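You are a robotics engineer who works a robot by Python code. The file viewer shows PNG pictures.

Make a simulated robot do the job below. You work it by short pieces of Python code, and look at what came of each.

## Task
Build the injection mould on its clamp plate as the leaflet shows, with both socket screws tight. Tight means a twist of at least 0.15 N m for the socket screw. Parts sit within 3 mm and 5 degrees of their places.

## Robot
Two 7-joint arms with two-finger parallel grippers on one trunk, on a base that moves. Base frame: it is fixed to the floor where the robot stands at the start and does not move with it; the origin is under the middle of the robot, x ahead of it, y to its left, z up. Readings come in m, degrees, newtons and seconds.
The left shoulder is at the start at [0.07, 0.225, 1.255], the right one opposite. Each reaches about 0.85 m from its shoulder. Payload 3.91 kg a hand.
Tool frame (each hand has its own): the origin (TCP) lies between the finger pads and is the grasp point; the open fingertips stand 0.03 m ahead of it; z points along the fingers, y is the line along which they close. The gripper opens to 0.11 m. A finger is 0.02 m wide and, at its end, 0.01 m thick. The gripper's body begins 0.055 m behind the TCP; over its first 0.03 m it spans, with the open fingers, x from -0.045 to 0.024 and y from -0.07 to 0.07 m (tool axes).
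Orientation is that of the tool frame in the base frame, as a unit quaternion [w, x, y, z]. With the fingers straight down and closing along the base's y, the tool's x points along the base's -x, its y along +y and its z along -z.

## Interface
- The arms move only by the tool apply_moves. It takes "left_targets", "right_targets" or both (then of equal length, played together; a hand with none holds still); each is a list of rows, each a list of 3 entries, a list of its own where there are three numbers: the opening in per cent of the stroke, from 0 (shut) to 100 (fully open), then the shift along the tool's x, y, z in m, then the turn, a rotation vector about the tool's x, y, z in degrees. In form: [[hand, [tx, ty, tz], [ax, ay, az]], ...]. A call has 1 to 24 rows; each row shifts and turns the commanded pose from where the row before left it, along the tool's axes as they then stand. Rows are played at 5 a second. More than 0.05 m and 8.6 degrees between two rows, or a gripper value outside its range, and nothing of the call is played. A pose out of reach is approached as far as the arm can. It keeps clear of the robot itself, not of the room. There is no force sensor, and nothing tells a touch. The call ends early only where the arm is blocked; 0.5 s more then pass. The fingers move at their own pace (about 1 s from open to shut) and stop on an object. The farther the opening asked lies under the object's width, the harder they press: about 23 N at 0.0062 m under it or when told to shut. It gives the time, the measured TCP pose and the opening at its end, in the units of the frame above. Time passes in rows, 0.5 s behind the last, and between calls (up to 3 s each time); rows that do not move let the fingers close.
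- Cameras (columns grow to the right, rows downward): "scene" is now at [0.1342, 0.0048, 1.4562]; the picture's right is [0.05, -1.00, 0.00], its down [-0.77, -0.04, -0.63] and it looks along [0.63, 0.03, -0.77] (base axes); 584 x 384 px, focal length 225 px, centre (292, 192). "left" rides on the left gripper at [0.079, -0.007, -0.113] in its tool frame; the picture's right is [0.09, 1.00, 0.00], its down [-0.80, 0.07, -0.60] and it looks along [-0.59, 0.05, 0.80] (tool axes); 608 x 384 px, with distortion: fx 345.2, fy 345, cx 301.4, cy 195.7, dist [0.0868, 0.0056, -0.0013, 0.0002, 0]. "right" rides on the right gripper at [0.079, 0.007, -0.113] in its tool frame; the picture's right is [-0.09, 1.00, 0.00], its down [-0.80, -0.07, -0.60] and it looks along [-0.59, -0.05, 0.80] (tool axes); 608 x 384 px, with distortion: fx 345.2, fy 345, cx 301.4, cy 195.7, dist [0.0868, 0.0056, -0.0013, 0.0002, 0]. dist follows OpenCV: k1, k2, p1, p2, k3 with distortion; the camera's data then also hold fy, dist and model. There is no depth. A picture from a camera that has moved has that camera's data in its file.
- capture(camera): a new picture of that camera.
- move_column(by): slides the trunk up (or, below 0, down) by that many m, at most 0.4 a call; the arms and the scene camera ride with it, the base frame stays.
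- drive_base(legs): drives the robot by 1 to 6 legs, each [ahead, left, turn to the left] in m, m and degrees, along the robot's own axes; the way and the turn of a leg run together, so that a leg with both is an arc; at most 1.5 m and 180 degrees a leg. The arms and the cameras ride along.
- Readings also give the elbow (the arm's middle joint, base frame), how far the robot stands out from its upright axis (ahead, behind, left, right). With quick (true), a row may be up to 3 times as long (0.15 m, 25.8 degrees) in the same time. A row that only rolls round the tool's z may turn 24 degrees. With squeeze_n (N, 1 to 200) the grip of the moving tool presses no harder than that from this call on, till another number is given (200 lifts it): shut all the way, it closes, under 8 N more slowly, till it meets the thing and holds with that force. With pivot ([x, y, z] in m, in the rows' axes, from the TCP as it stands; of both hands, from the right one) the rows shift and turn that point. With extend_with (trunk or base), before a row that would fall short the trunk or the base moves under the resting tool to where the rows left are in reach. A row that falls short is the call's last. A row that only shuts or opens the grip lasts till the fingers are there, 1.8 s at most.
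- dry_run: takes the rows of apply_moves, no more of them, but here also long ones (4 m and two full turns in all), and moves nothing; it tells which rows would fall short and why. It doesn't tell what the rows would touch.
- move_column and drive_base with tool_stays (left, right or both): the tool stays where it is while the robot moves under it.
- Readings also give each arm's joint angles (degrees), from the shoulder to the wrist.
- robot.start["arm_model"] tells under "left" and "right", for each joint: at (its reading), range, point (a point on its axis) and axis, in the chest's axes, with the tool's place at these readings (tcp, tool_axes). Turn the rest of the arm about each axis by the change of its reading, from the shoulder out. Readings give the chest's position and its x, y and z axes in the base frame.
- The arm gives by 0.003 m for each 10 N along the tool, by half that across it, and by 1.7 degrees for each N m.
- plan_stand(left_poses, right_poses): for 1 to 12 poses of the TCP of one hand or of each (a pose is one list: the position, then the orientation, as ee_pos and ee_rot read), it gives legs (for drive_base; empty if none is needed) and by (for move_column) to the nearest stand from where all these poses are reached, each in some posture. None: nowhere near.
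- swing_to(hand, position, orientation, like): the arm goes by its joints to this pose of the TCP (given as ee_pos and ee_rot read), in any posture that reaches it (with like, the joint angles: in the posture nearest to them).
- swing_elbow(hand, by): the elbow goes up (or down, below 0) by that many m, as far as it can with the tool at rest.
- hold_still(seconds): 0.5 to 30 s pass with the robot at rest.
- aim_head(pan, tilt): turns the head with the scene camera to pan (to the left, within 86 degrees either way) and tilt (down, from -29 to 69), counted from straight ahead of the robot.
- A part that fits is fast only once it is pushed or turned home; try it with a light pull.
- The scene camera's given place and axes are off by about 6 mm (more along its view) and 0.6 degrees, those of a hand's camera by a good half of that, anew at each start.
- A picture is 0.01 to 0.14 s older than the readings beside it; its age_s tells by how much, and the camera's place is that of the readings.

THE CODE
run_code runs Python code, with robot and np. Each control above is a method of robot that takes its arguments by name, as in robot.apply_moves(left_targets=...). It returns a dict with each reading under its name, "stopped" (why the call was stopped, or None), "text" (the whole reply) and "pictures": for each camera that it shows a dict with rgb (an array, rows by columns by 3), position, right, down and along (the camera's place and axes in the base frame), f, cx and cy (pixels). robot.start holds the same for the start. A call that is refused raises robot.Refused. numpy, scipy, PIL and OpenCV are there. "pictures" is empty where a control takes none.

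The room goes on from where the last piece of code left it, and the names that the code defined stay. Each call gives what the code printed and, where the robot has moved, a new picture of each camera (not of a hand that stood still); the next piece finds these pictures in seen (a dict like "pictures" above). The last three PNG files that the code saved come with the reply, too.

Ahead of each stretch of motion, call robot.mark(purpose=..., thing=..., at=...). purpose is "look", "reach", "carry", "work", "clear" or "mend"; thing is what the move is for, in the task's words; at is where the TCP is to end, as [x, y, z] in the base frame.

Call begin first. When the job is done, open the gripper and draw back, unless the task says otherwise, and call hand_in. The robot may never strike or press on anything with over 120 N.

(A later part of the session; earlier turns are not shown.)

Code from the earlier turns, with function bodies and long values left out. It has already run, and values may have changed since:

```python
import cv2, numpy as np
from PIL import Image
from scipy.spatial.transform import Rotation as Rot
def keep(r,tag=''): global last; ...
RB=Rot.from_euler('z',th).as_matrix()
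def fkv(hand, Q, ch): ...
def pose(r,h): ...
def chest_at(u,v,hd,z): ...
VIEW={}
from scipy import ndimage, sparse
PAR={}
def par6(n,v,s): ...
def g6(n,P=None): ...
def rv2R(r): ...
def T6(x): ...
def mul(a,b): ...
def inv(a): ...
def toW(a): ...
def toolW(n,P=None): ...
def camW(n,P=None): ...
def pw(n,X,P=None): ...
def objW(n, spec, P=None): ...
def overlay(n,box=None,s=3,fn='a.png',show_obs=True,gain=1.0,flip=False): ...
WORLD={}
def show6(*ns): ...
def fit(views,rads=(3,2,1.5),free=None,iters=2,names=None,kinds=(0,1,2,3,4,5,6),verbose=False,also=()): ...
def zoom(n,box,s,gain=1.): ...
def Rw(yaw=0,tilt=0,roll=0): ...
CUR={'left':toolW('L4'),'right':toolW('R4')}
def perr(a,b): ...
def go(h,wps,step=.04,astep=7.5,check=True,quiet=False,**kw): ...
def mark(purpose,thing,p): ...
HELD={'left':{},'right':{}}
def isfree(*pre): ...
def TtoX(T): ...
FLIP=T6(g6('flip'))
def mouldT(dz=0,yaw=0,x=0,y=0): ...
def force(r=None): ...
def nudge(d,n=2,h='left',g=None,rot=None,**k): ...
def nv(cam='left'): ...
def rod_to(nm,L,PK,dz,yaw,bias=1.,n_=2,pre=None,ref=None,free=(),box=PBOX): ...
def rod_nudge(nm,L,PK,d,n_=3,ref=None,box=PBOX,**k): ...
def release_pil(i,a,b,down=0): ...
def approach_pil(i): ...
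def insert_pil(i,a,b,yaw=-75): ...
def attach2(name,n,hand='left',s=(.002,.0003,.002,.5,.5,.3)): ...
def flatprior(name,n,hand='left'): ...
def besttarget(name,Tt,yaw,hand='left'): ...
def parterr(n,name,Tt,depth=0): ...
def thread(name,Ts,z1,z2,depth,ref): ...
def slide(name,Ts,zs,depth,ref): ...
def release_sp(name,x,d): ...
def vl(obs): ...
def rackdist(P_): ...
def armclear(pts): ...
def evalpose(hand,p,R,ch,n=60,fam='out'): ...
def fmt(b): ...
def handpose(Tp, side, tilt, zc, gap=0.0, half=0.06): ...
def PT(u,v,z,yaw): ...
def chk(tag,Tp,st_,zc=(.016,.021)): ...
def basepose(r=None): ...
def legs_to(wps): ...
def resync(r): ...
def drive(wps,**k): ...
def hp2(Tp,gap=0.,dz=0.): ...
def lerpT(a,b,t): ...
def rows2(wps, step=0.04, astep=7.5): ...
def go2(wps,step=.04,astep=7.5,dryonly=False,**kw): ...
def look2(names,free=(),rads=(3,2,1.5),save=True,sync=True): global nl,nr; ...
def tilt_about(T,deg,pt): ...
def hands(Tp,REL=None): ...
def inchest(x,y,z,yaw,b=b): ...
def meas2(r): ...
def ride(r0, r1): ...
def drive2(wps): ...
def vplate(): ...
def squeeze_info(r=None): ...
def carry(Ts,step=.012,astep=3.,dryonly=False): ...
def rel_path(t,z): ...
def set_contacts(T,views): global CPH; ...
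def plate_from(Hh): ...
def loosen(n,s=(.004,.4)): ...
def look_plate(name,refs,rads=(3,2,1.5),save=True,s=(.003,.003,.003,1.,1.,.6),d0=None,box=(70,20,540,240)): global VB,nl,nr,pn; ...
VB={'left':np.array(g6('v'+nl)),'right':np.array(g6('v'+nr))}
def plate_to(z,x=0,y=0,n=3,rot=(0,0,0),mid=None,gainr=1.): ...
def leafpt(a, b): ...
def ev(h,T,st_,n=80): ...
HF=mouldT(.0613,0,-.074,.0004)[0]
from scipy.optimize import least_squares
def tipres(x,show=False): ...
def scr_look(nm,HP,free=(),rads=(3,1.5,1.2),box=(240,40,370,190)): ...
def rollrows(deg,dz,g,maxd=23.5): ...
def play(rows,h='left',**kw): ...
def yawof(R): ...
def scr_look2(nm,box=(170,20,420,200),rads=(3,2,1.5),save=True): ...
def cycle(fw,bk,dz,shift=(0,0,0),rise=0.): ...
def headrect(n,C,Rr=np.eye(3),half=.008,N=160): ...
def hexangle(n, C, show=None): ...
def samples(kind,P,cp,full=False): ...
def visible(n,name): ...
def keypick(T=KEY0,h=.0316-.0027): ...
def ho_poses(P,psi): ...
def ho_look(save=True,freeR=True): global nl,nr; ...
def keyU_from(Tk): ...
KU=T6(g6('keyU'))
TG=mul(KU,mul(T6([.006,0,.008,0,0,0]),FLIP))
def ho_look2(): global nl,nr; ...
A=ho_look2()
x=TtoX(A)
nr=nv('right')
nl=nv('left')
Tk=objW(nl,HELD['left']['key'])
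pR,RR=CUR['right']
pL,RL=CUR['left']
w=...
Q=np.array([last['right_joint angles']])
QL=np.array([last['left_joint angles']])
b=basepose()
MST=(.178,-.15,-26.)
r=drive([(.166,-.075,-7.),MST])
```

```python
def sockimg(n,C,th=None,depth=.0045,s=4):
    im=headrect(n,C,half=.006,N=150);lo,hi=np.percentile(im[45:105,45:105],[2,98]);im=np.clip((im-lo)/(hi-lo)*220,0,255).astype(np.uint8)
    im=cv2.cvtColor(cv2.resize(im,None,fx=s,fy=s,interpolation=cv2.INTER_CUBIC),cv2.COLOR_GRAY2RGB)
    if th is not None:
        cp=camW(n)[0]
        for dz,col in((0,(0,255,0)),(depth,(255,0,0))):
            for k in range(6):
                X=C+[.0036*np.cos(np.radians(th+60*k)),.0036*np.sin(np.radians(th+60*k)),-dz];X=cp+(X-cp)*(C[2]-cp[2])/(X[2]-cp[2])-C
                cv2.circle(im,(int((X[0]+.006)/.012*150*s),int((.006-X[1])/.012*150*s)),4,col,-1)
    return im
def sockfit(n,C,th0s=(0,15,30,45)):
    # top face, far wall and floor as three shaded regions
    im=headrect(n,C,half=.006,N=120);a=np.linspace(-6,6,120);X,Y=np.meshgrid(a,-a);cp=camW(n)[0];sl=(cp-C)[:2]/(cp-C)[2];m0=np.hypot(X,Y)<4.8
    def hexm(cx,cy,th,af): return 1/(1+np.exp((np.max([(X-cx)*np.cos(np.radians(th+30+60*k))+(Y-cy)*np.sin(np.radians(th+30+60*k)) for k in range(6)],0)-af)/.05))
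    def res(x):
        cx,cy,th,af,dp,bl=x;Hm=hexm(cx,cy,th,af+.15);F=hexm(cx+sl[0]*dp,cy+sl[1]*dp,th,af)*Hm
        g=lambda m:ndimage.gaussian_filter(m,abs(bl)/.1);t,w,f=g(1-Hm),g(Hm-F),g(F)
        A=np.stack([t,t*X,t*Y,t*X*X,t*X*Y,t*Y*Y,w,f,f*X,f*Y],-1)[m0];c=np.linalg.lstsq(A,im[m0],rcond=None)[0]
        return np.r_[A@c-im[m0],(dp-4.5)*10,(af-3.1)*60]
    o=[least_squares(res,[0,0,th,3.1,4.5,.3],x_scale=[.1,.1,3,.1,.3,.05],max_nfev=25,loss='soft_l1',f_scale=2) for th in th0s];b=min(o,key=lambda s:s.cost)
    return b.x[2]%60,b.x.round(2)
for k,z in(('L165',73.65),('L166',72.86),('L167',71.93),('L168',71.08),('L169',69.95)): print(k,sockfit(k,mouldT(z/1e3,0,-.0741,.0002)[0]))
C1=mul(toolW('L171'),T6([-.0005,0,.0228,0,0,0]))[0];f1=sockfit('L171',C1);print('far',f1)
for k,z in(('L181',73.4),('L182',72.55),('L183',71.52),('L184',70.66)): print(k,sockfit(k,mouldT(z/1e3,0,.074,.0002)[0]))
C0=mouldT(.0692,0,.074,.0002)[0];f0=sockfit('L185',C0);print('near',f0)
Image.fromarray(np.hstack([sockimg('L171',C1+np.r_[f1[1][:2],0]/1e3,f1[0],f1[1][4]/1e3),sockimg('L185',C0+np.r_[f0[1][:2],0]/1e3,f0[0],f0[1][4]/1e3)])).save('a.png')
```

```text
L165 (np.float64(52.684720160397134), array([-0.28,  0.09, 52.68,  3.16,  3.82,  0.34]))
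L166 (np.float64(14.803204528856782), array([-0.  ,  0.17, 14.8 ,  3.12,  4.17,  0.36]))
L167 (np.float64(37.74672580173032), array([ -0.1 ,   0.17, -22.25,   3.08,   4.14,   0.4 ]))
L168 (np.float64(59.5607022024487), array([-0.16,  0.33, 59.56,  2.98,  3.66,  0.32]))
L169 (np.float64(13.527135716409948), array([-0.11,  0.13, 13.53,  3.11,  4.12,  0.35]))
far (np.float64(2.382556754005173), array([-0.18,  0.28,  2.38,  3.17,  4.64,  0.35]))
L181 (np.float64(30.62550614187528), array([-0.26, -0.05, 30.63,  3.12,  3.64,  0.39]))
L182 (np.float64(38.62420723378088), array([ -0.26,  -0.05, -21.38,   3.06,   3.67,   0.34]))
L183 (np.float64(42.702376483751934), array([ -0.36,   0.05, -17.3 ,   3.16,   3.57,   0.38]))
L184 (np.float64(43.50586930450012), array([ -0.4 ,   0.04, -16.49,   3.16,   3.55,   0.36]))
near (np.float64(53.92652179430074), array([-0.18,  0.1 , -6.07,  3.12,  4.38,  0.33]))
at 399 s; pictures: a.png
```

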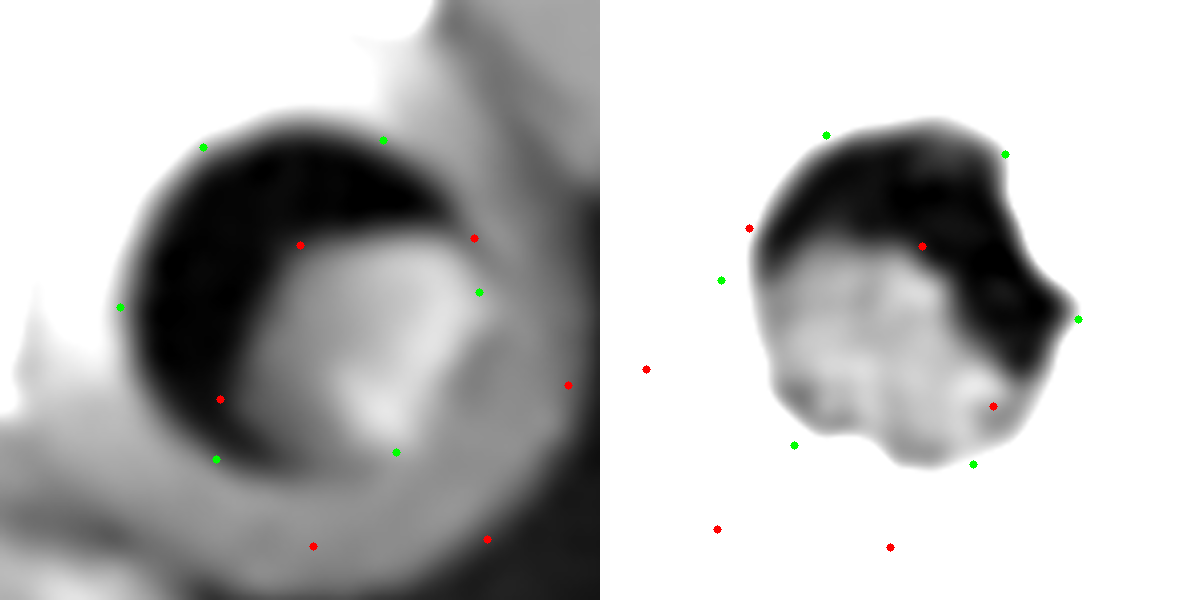

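```python
par6('scr1M',[-.0741,.0002,.0692,0,0,0],[.0002,.0002,.0003,.05,.05,0]);par6('scr0M',[.074,.0002,.0692,0,0,0],[.0002,.0002,.0003,.05,.05,0])
par6('yelM',[0,.0009,.0613,0,0,-.3],[.0004,.0004,.0002,.05,.05,.2])
def keytip_tool():
    U_=mul(FLIP,T6(g6('keyL')));return U_[0]-U_[1][:,2]*PAR['jL'],U_[1]
def keytool(tip,yaw):
    t,Ru=keytip_tool();R=Rot.from_euler('z',yaw,degrees=True).as_matrix()@Ru.T;return np.array(tip)-R@t,R
def key_look(nm,free=('yelM',),box=(250,40,360,160),rbox=None,new=True):
    global nl,nr
    nl=nv('left');nr=nv('right');loosen(nl,(.003,.2));loosen(nr,(.003,.2))
    for i in range(6): PAR['v%s.%d'%(nl,i)]=VB['left'][i];PAR['v%s.%d'%(nr,i)]=VB['right'][i]
    fit([nl],(8,5),isfree('v'+nl),names=['yel','clamp','board'],verbose=False)
    fit([nr],(8,5,3),isfree('v'+nr),names=['yel','clamp','shold','riserB','riserR','sp0','sp1'],verbose=False)
    fit([nl,nr],(3,2,1.5),isfree('v'+nl,'v'+nr,*free),names=['yel','clamp','board','shold','riserB','riserR','sp0','sp1','scr0','scr1','key']);show6('v'+nl,'v'+nr,*free)
    VB['left']=np.array(g6('v'+nl));VB['right']=np.array(g6('v'+nr))
    T=toolW(nl);print(' vision-expected',*perr(T,CUR['left']));CUR['left']=T
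    t,Ru=keytip_tool();tip=T[0]+T[1]@t;Ru=T[1]@Ru;C=objW(nl,WORLD[nm])[0]
    print('tip-head',((tip-C)*1e3).round(2),'axis',np.degrees(Ru[:2,2]).round(2),'key yaw %.2f'%np.degrees(np.arctan2(Ru[1,0],Ru[0,0])),'grip',last['left_grip_width'],'chest',force())
    par6('keyU%s'%nr,TtoX((mul(T,mul(FLIP,T6(g6('keyL'))))[0],Ru)),[0]*6);VIEW[nr]['objs']['key']=('key','kfix',('flip','keyU%s'%nr,'w'))
    q=pw(nr,C)[0].astype(int);rb=(q[0]-30,q[1]-45,q[0]+30,q[1]+15)
    Image.fromarray(np.hstack([overlay(nl,box,6,None,gain=1.3),overlay(nr,rb,12,None,gain=1.6)])).save('a.png');return tip-C
VB={'left':np.zeros(6),'right':np.zeros(6)}
C1=mouldT(.0692,0,-.0741,.0002)[0];C0=mouldT(.0692,0,.074,.0002)[0]
T=keytool(C1+[0,0,.012],-116)
r=go('left',[(T[0]+[0,0,.02],T[1],dict(n=2)),(T[0],T[1],dict(n=2))])
e=key_look('scr1')
```

```text
t 400.6 stopped None
 left [ 0.7837 -0.3297  1.0714] grip 0.0056 q [103, 7, -125, 54, -70, 30, 49] elb [ 0.61 -0.09  1.4 ] read-exp [-0.3   0.85 -2.23] [-0.18  0.04  0.02] chest [ 0.18  -0.153  1.348]
n 95 med 0.131 step 0.01
n 710 med 0.149 step 0.002
n 1197 med 0.171 step 0.005
vL198 [-0.16  0.65  0.79 -0.2  -0.22  0.08] +- [0.18 0.24 0.33 0.09 0.09 0.06]
vR199 [-0.42 -0.48 -1.36 -0.02  0.02  0.  ] +- [0.25 0.21 0.23 0.04 0.04 0.05]
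yelM [ 0.05  1.08 61.33 -0.02  0.01 -0.35] +- [0.1  0.12 0.11 0.04 0.04 0.08]
 vision-expected [-0.18  0.91 -1.26] [-0.3  -0.17  0.14]
tip-head [ 0.1   0.4  10.72] axis [-0.17  0.3 ] key yaw -115.86 grip 0.0056 chest [ 0.1801 -0.1531  1.3477]
at 401 s; pictures: scene, right, left, a.png
```

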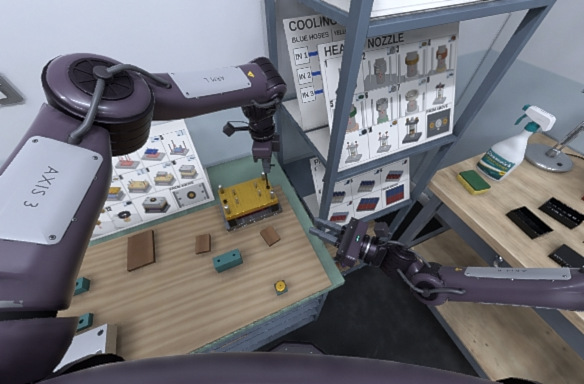

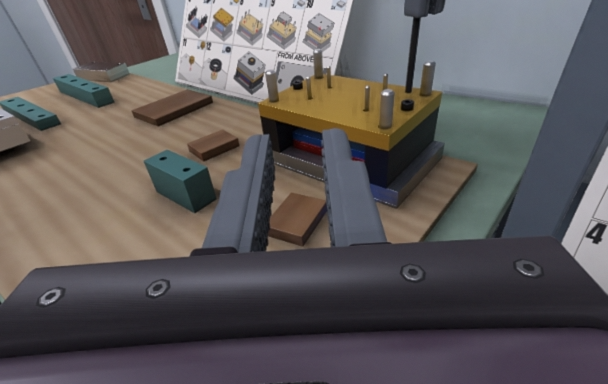

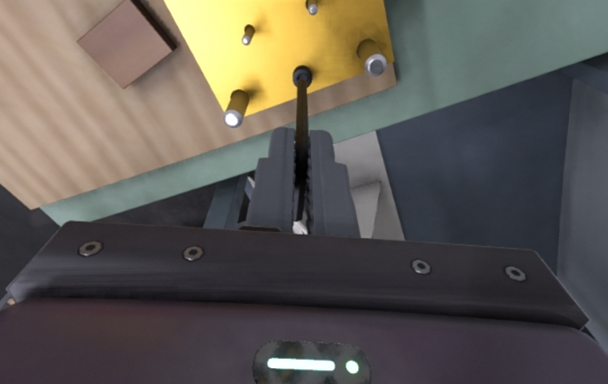

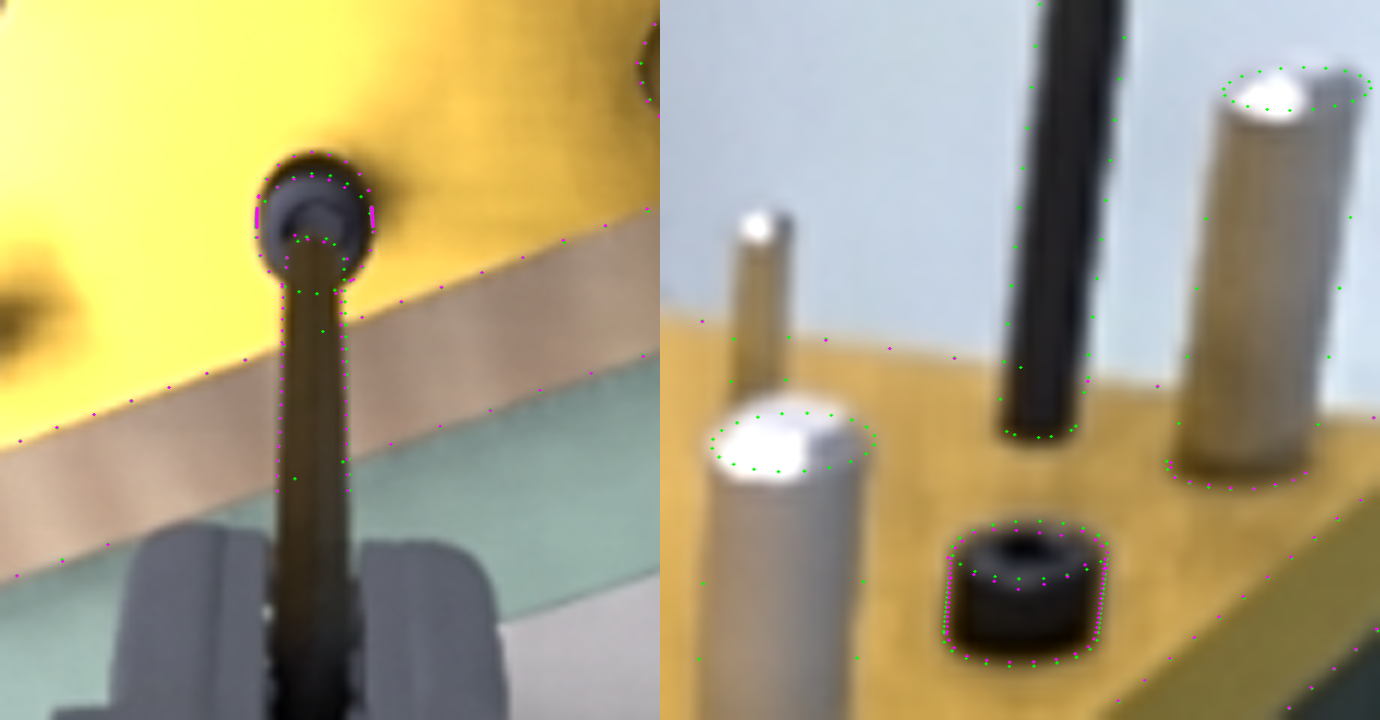

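```python
r=nudge([.0001,-.0004,-.0085],2,quiet=True)
e=key_look('scr1')
```

```text
n 99 med 0.115 step 0.012
n 713 med 0.152 step 0.002
n 1198 med 0.182 step 0.009
vL200 [-0.49  0.07  0.47 -0.1  -0.08  0.1 ] +- [0.17 0.23 0.3  0.09 0.08 0.06]
vR201 [-0.46 -0.53 -1.35  0.01 -0.05 -0.  ] +- [0.25 0.21 0.23 0.04 0.04 0.05]
yelM [-0.    1.1  61.32 -0.03  0.01 -0.32] +- [0.1  0.11 0.11 0.04 0.04 0.08]
 vision-expected [0.8  0.28 1.52] [ 0.01  0.04 -0.02]
tip-head [0.93 0.29 3.73] axis [-0.13  0.29] key yaw -115.88 grip 0.0056 chest [ 0.1798 -0.1529  1.3477]
at 401 s; pictures: scene, left, a.png
```

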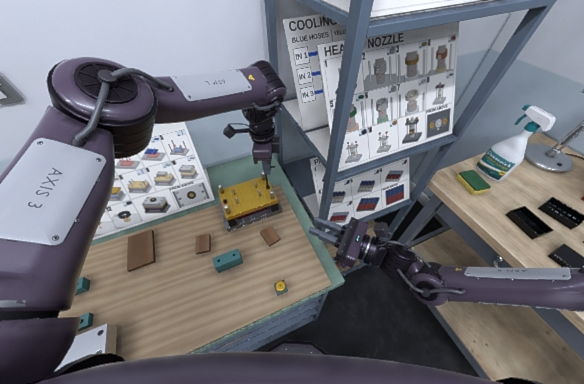

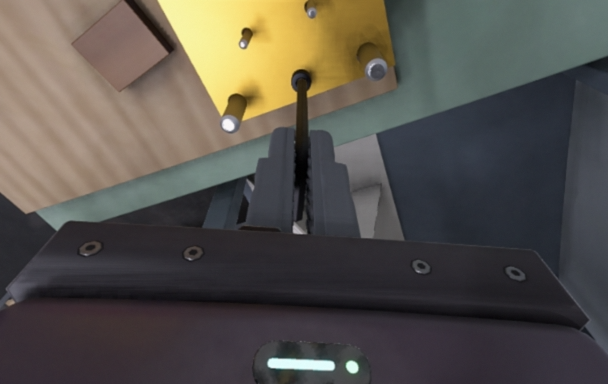

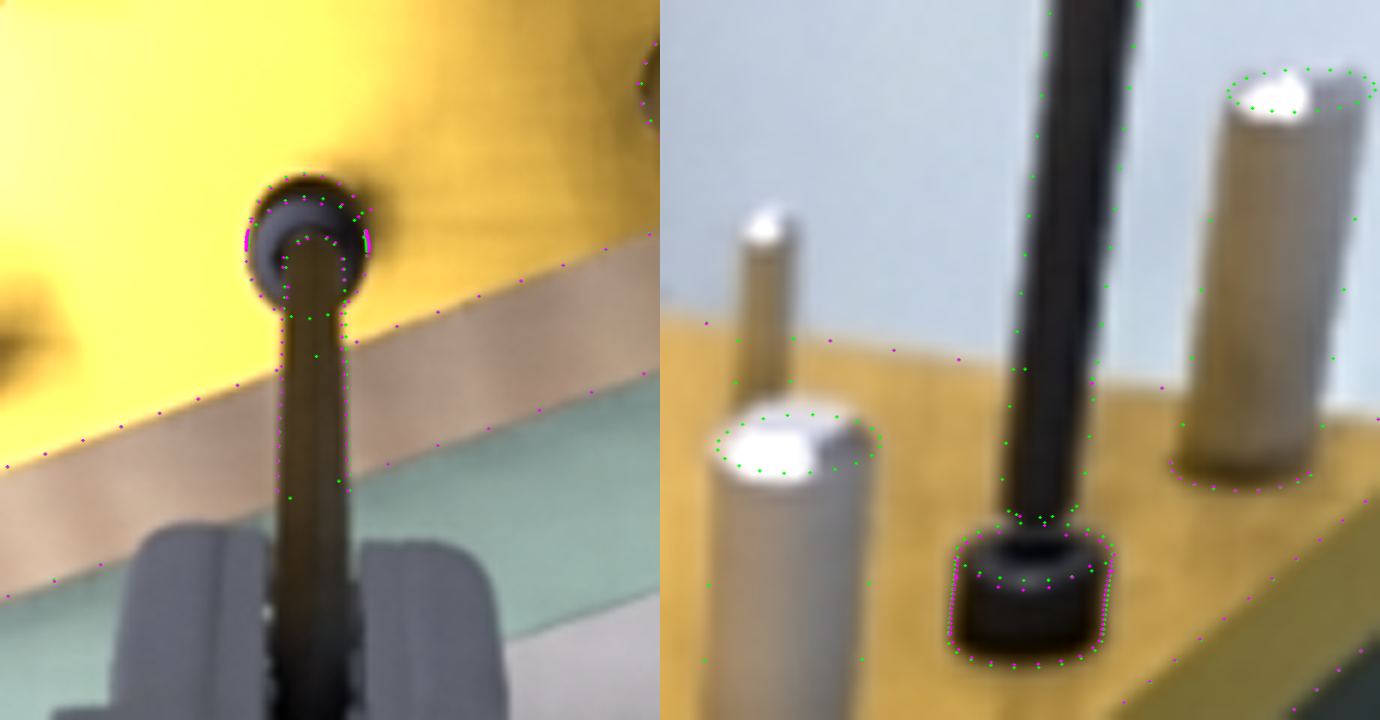

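```python
p,R=CUR['left']
r=go('left',[(p+[-.001,-.0004,-.002],R,dict(n=2)),(p+[-.001,-.0004,-.0085],R,dict(n=3))],quiet=True)
e=key_look('scr1',free=('yelM','keyL'))
```

```text
n 97 med 0.147 step 0.015
n 711 med 0.138 step 0.001
n 1190 med 0.16 step 0.006
vL202 [-0.82  0.41  0.39 -0.17 -0.18  0.08] +- [0.16 0.22 0.32 0.09 0.08 0.06]
vR203 [ 0.03 -0.8  -1.21 -0.02 -0.01  0.03] +- [0.26 0.21 0.24 0.04 0.04 0.05]
yelM [ 0.04  1.14 61.31 -0.02  0.   -0.34] +- [0.1  0.11 0.11 0.04 0.04 0.08]
keyL [-6.87 -0.05 -8.46 -0.17  0.07 -0.01] +- [0.3  0.12 0.32 0.12 0.23 0.24]
 vision-expected [-0.25 -1.    5.78] [ 0.06 -0.14  0.14]
tip-head [-0.5  -0.35  1.06] axis [-0.02 -0.13] key yaw -115.72 grip 0.0056 chest [ 0.1785 -0.1519  1.348 ]
at 403 s; pictures: scene, right, a.png
```

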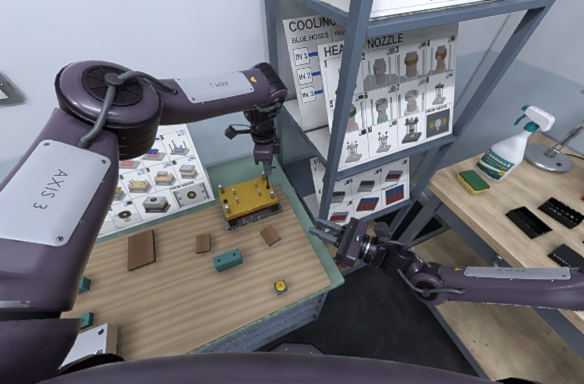

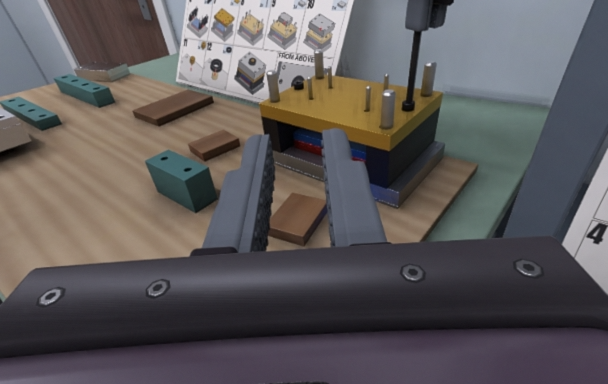

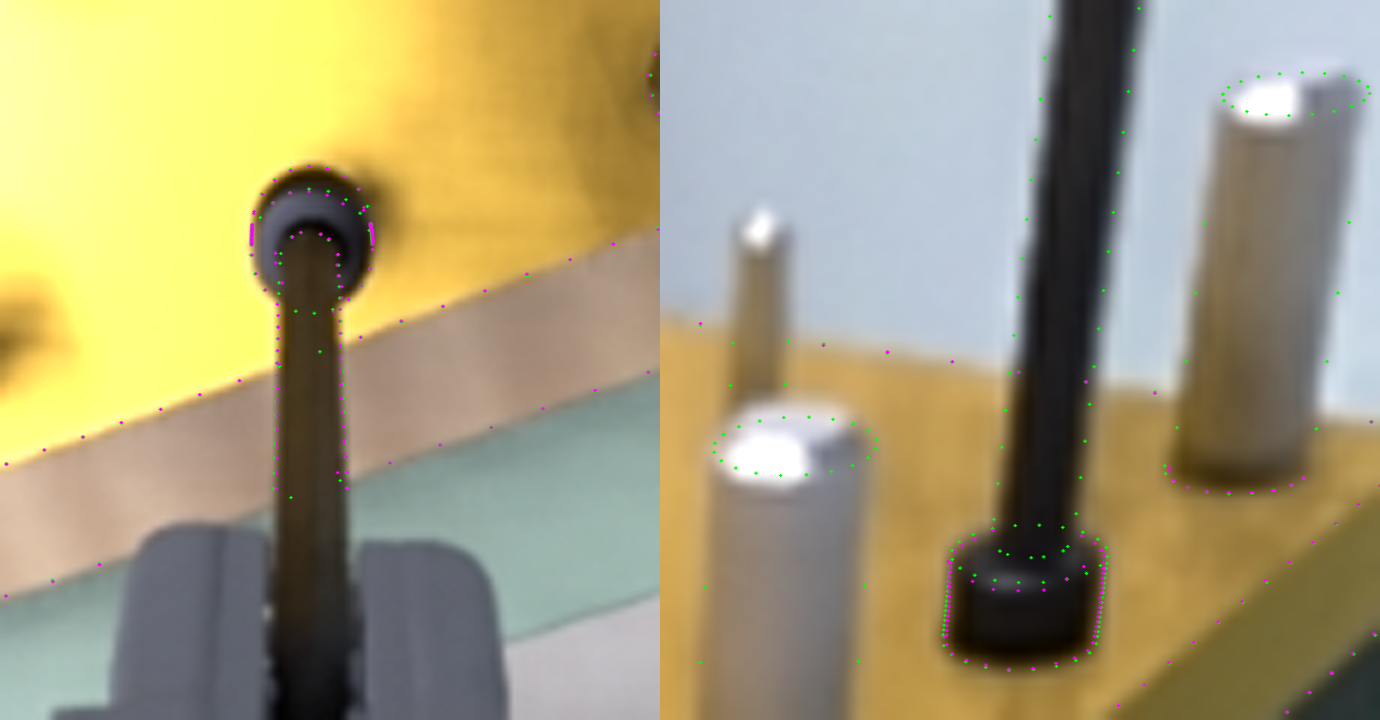

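```python
def keyrows(steps,g=0):
    # steps: (world shift, clockwise turn about the key's axis)
    t,_=keytip_tool();p,R=CUR['left'];w=[]
    for d,a in steps:
        tip=p+R@t;R=R@rv2R([0,0,np.radians(a)]);p=tip+np.array(d)/1e3-R@t;w.append((p,R,dict(n=1,g=g)))
    return w
r=go('left',keyrows([((.3,-.2,2.5),0),((.3,-.1,1.5),4),((.2,0,0),-4),((0,0,0),-4),((0,0,0),4)]),astep=8.5,quiet=True)
e=key_look('scr1',free=('yelM','keyL'))
```

```text
n 95 med 0.128 step 0.014
n 712 med 0.159 step 0.002
n 1186 med 0.17 step 0.01
vL204 [-0.3   0.05  0.35 -0.17 -0.18 -0.02] +- [0.15 0.22 0.3  0.09 0.08 0.06]
vR205 [-0.35 -1.6  -1.82  0.02 -0.08  0.06] +- [0.25 0.21 0.23 0.04 0.04 0.05]
yelM [ 0.05  1.04 61.25 -0.02 -0.   -0.33] +- [0.1  0.11 0.11 0.04 0.04 0.08]
keyL [-6.83 -0.07 -8.51 -0.15 -0.08 -0.02] +- [0.31 0.12 0.33 0.13 0.38 0.25]
 vision-expected [ 0.56  0.72 -6.26] [ 0.07  0.27 -0.28]
tip-head [ 0.31 -0.08 -1.25] axis [ 0.3  -0.05] key yaw -116.01 grip 0.0056 chest [ 0.1794 -0.1517  1.3476]
at 405 s; pictures: scene, right, a.png
```

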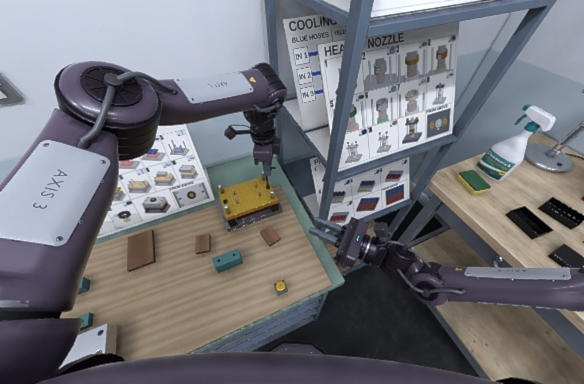

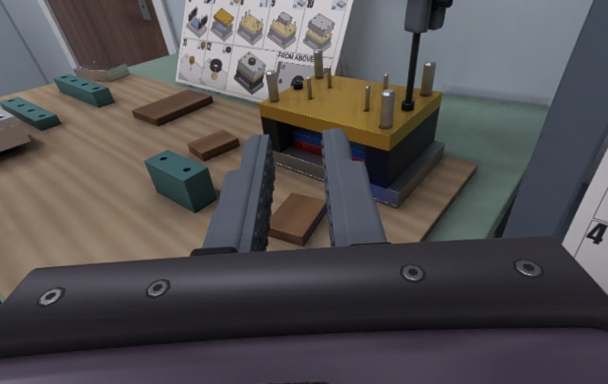

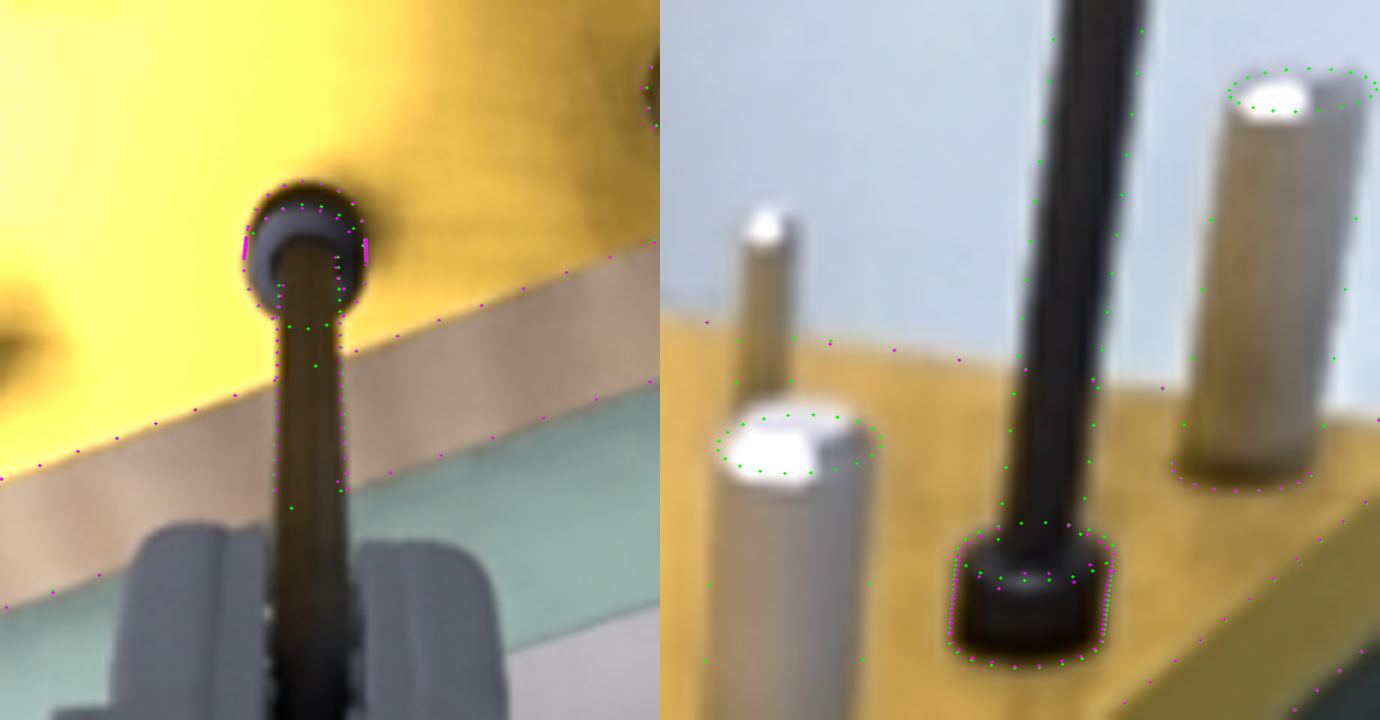

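```python
mark('work','socket screw',CUR['left'][0])
r=go('left',keyrows([((-.1,0,-1.7),0),((0,0,-1.7),0)]),astep=8.5,quiet=True)
e=key_look('scr1',free=('yelM','keyL'))
Y0=yawof(CUR['left'][1]);YR0=yawof(toW(pose(last,'left'))[1]);TURN=0.
def turn(deg,nm,n=None,dz=0.):
    global TURN
    n=n or max(1,int(np.ceil(abs(deg)/3.4)));r=go('left',keyrows([((0,0,dz/n),deg/n)]*n),astep=8.5,quiet=True);TURN+=deg
    par6('keyL',g6('keyL'),[.0003,.0002,.0003,.3,.3,3.]);e=key_look(nm,free=('yelM','keyL'))
    print('== turned %.1f  lag vision %.2f  reading %.2f  key-in-hand yaw %.2f  grip %.4f'%(TURN,(yawof(CUR['left'][1])-(Y0-TURN)+180)%360-180,(yawof(toW(pose(r,'left'))[1])-(YR0-TURN)+180)%360-180,g6('keyL')[5],r['left_grip_width']))
if e[2]<-.0025: turn(10,'scr1')
```

```text
n 96 med 0.128 step 0.022
n 711 med 0.149 step 0.002
n 1189 med 0.167 step 0.005
vL206 [-1.02 -0.19  0.07 -0.17 -0.1  -0.  ] +- [0.15 0.21 0.29 0.08 0.08 0.06]
vR207 [-0.34 -1.62 -1.88  0.01 -0.04  0.04] +- [0.25 0.21 0.23 0.04 0.04 0.05]
yelM [ 0.02  1.1  61.28 -0.02  0.   -0.32] +- [0.1  0.11 0.11 0.04 0.04 0.08]
keyL [-6.83 -0.07 -8.5  -0.13 -0.08 -0.02] +- [0.31 0.12 0.33 0.13 0.38 0.25]
 vision-expected [-0.13 -0.33  0.99] [ 0.22 -0.09  0.06]
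tip-head [ 0.25 -0.05 -3.63] axis [ 0.2  -0.26] key yaw -115.96 grip 0.0056 chest [ 0.1794 -0.1515  1.3476]
n 77 med 0.14 step 0.301
n 710 med 0.148 step 0.002
n 1204 med 0.176 step 0.01
vL208 [ 0.12 -0.02  0.62 -0.27 -0.16  0.2 ] +- [0.16 0.22 0.32 0.09 0.08 0.06]
vR209 [-0.42 -1.62 -1.92  0.01 -0.04 -0.04] +- [0.25 0.21 0.23 0.04 0.04 0.05]
yelM [ 0.04  1.14 61.27 -0.02 -0.   -0.34] +- [0.1  0.12 0.11 0.04 0.04 0.08]
keyL [-6.9  -0.06 -8.59  0.1  -0.05  1.62] +- [0.25 0.14 0.26 0.14 0.29 0.55]
 vision-expected [-0.53  0.39 -0.15] [-0.17  0.12  0.56]
tip-head [-0.16 -0.07 -3.89] axis [0.11 0.01] key yaw -123.74 grip 0.0057 chest [ 0.1792 -0.1512  1.3476]
== turned 10.0  lag vision 0.56  reading 0.41  key-in-hand yaw 1.62  grip 0.0057
at 406 s; pictures: scene, right, left, a.png
```

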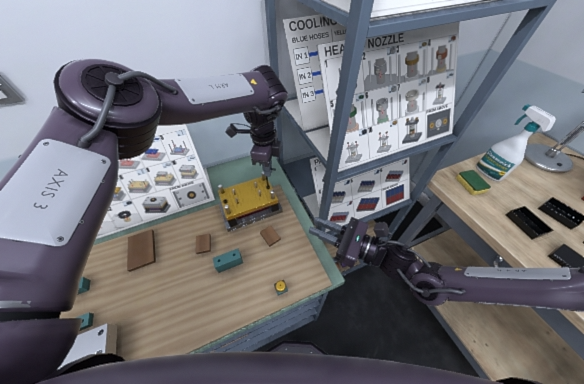

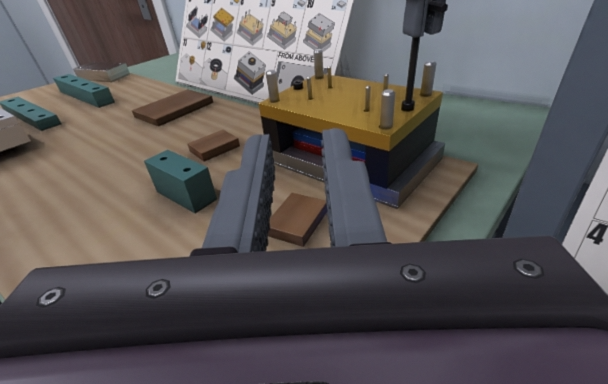

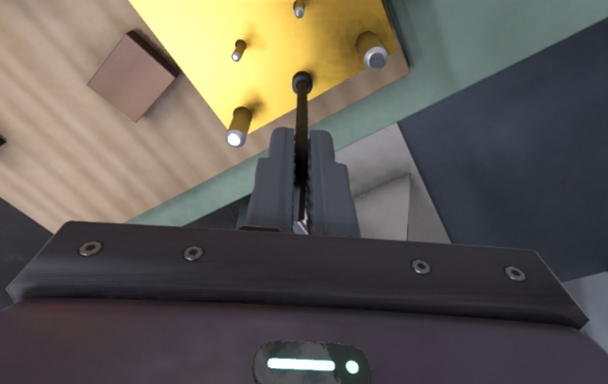

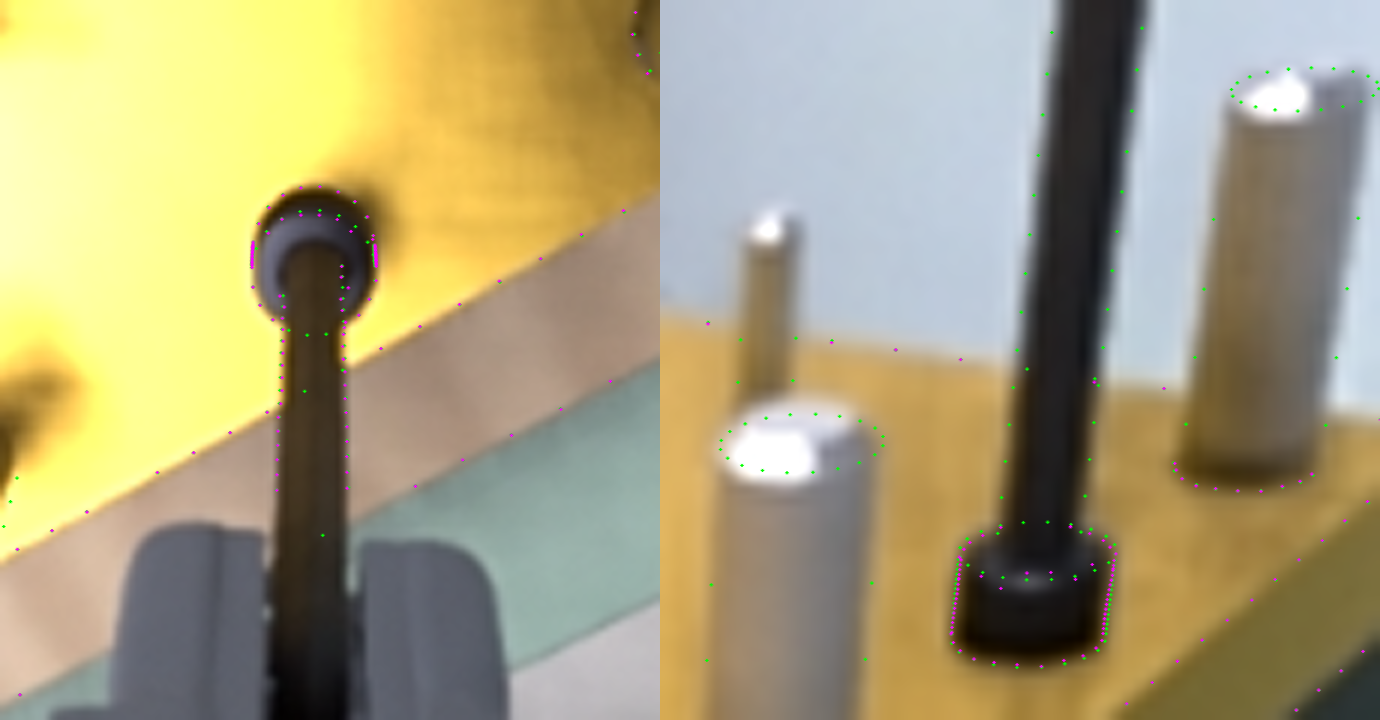

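```python
turn(6,'scr1')
Image.fromarray(np.hstack([zoom(k,(270,120,335,240),6,2.0) for k in('L206','L208',nl)])).save('b.png')
```

```text
n 75 med 0.169 step 0.021
n 708 med 0.148 step 0.002
n 1193 med 0.18 step 0.017
vL210 [ 0.46  1.36  0.47 -0.24 -0.1   0.36] +- [0.17 0.23 0.35 0.09 0.08 0.06]
vR211 [-0.38 -1.52 -1.97  0.   -0.04  0.04] +- [0.25 0.21 0.24 0.04 0.04 0.05]
yelM [ 0.    1.12 61.25 -0.02  0.   -0.35] +- [0.1  0.12 0.11 0.04 0.04 0.08]
keyL [-6.87 -0.11 -8.59  0.18 -0.06  2.1 ] +- [0.24 0.14 0.26 0.14 0.29 1.05]
 vision-expected [ 0.19 -0.13  0.05] [0.06 0.14 0.56]
tip-head [-0.25 -0.12 -3.84] axis [0.21 0.01] key yaw -128.70 grip 0.0055 chest [ 0.1799 -0.1511  1.3476]
== turned 16.0  lag vision 1.12  reading 0.77  key-in-hand yaw 2.10  grip 0.0055
at 407 s; pictures: scene, left, a.png, b.png
```

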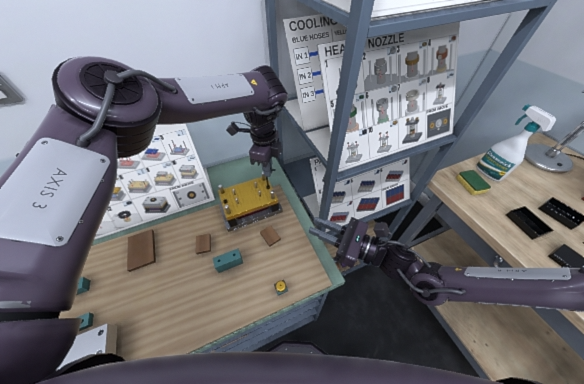

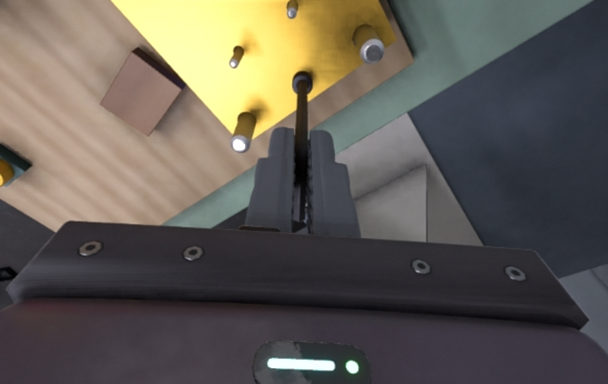

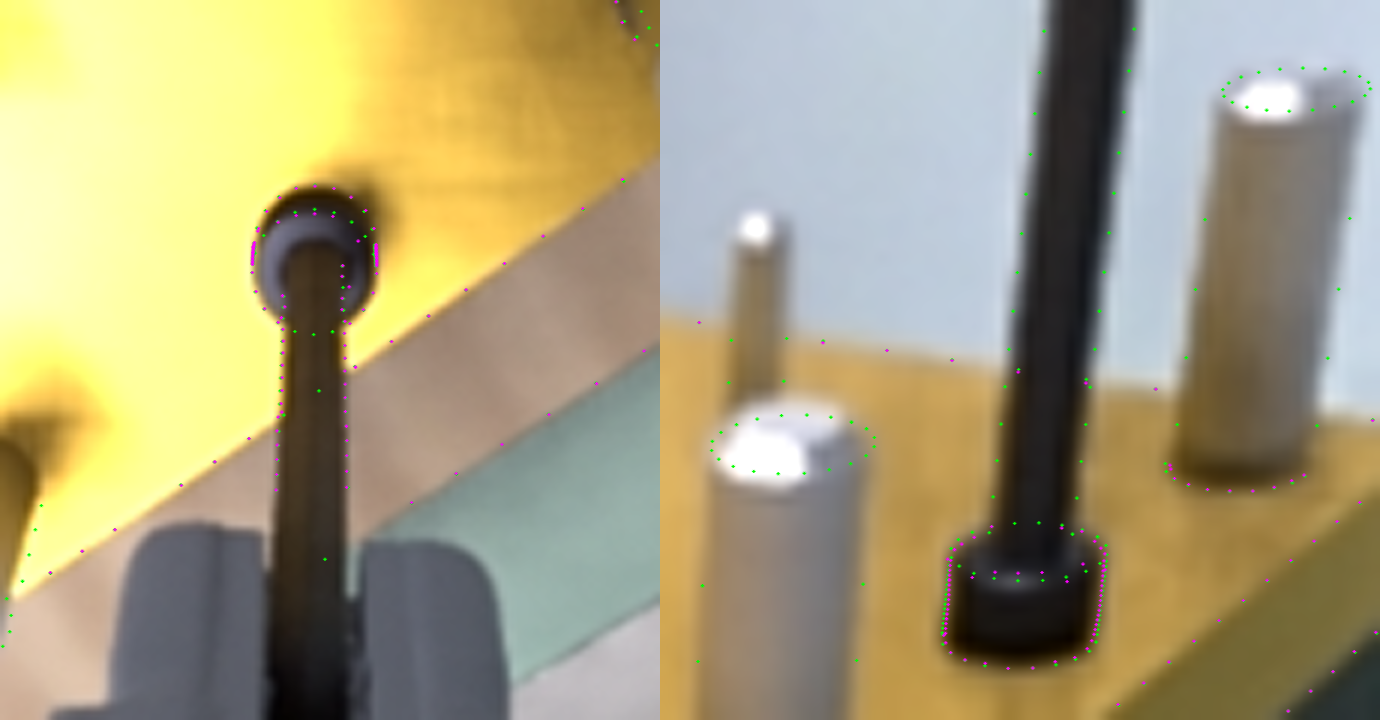

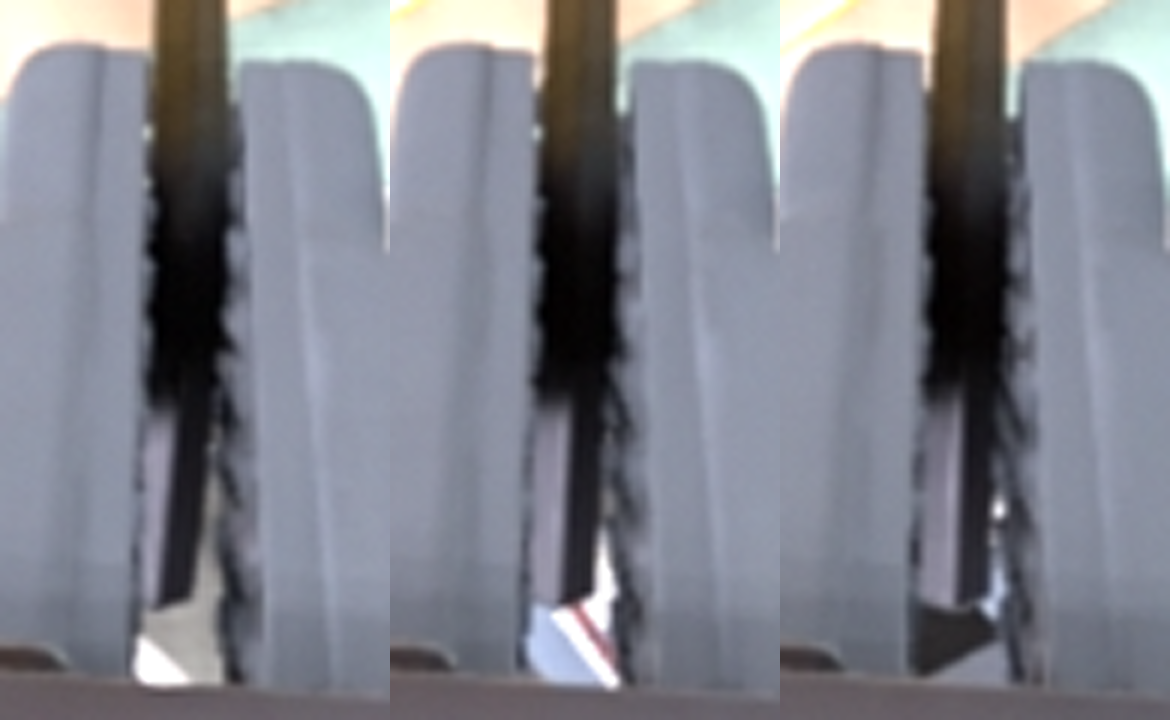

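```python
w=keyrows([((0,0,.8),-1.8),((0,0,1.5),-1.8),((0,0,5),0),((0,0,12),0)])
r=go('left',w,astep=8.5,quiet=True)
par6('keyL',[-.00683,-.00005,-.00852,.1,-.07,0],[.0002,.0002,.0002,.2,.2,.5])
mark('carry','hex key',C0+[0,0,.104])
T=keytool(C0+[0,0,.016],-125);T2=keytool(C0+[0,0,.010],-125)
r=go('left',[(T[0]+[0,-.012,.002],T[1],{}),(T2[0],T2[1],dict(n=2))],step=.03)
e=key_look('scr0',free=('yelM','keyL'))
```

```text
t 411.2 stopped None
 left [ 0.7875 -0.1829  1.07  ] grip 0.0055 q [110, 34, -126, 82, -68, 20, 36] elb [0.62 0.05 1.43] read-exp [ 3.37 -1.   -1.68] [-0.17  0.06 -1.2 ] chest [ 0.18  -0.151  1.349]
n 164 med 0.278 step 0.309
n 711 med 0.148 step 0.001
n 1331 med 0.182 step 0.026
vL212 [-0.28  0.39 -0.17 -0.13 -0.28  0.09] +- [0.17 0.18 0.21 0.07 0.07 0.03]
vR213 [-1.26 -0.2  -1.2  -0.03 -0.03  0.12] +- [0.25 0.21 0.23 0.04 0.04 0.05]
yelM [ 0.09  0.88 61.27 -0.02 -0.01 -0.28] +- [0.09 0.11 0.1  0.04 0.04 0.06]
keyL [-6.96 -0.02 -8.62  0.19  0.07  0.11] +- [0.17 0.12 0.18 0.11 0.15 0.31]
 vision-expected [ 3.61 -0.75 -0.94] [-0.25 -0.23 -1.14]
tip-head [ 4.46 -1.08  8.95] axis [-0.38  0.19] key yaw -126.03 grip 0.0055 chest [ 0.1804 -0.151   1.3487]
at 411 s; pictures: scene, right, left, a.png
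```

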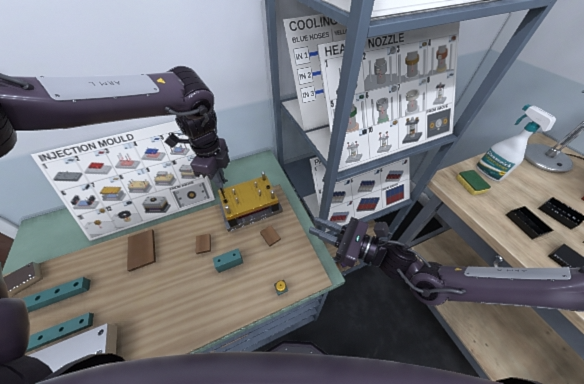

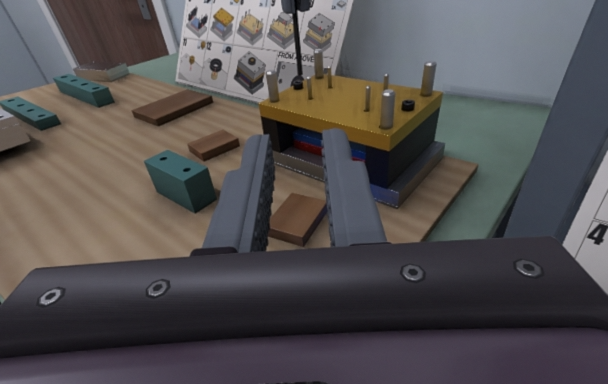

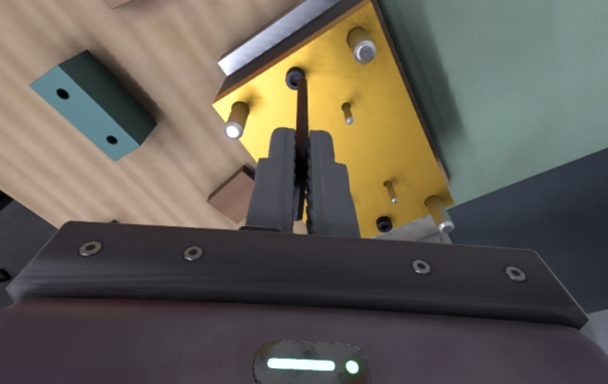

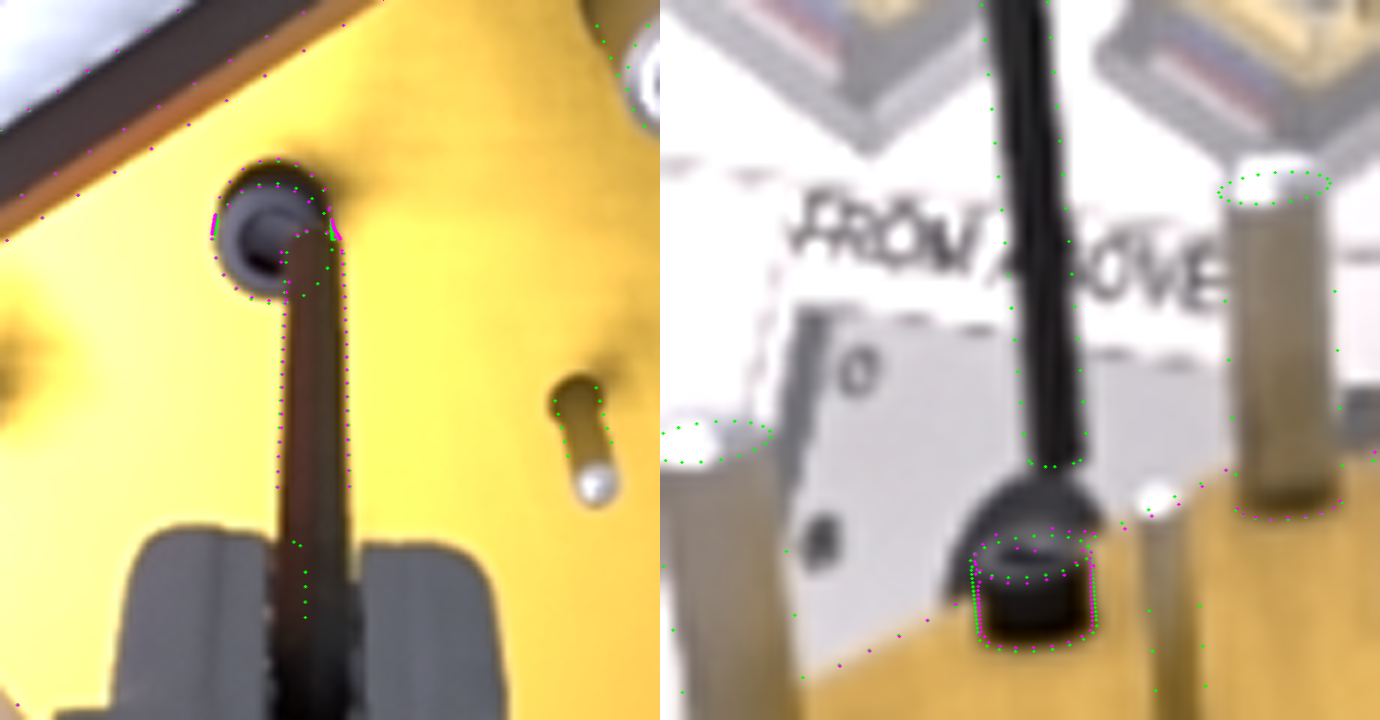

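```python
T=keytool(C0+[.0004,0,.0035],-125)
r=go('left',[(T[0],T[1],dict(n=3))],quiet=True)
e=key_look('scr0',free=('yelM',))
```

```text
n 149 med 0.179 step 0.026
n 705 med 0.146 step 0.001
n 1302 med 0.185 step 0.006
vL214 [-0.85  0.42 -0.4  -0.13 -0.13  0.12] +- [0.16 0.17 0.22 0.07 0.07 0.03]
vR215 [-1.22 -0.11 -1.19  0.01 -0.03  0.09] +- [0.25 0.21 0.23 0.04 0.04 0.05]
yelM [ 0.09  0.85 61.24 -0.03 -0.   -0.31] +- [0.09 0.11 0.1  0.04 0.04 0.06]
 vision-expected [ 0.6  -1.51 -1.06] [0.12 0.34 0.12]
tip-head [ 0.38 -1.3   2.43] axis [ 0.34 -0.12] key yaw -124.88 grip 0.0055 chest [ 0.1803 -0.151   1.3487]
at 412 s; pictures: scene, left, a.png
```

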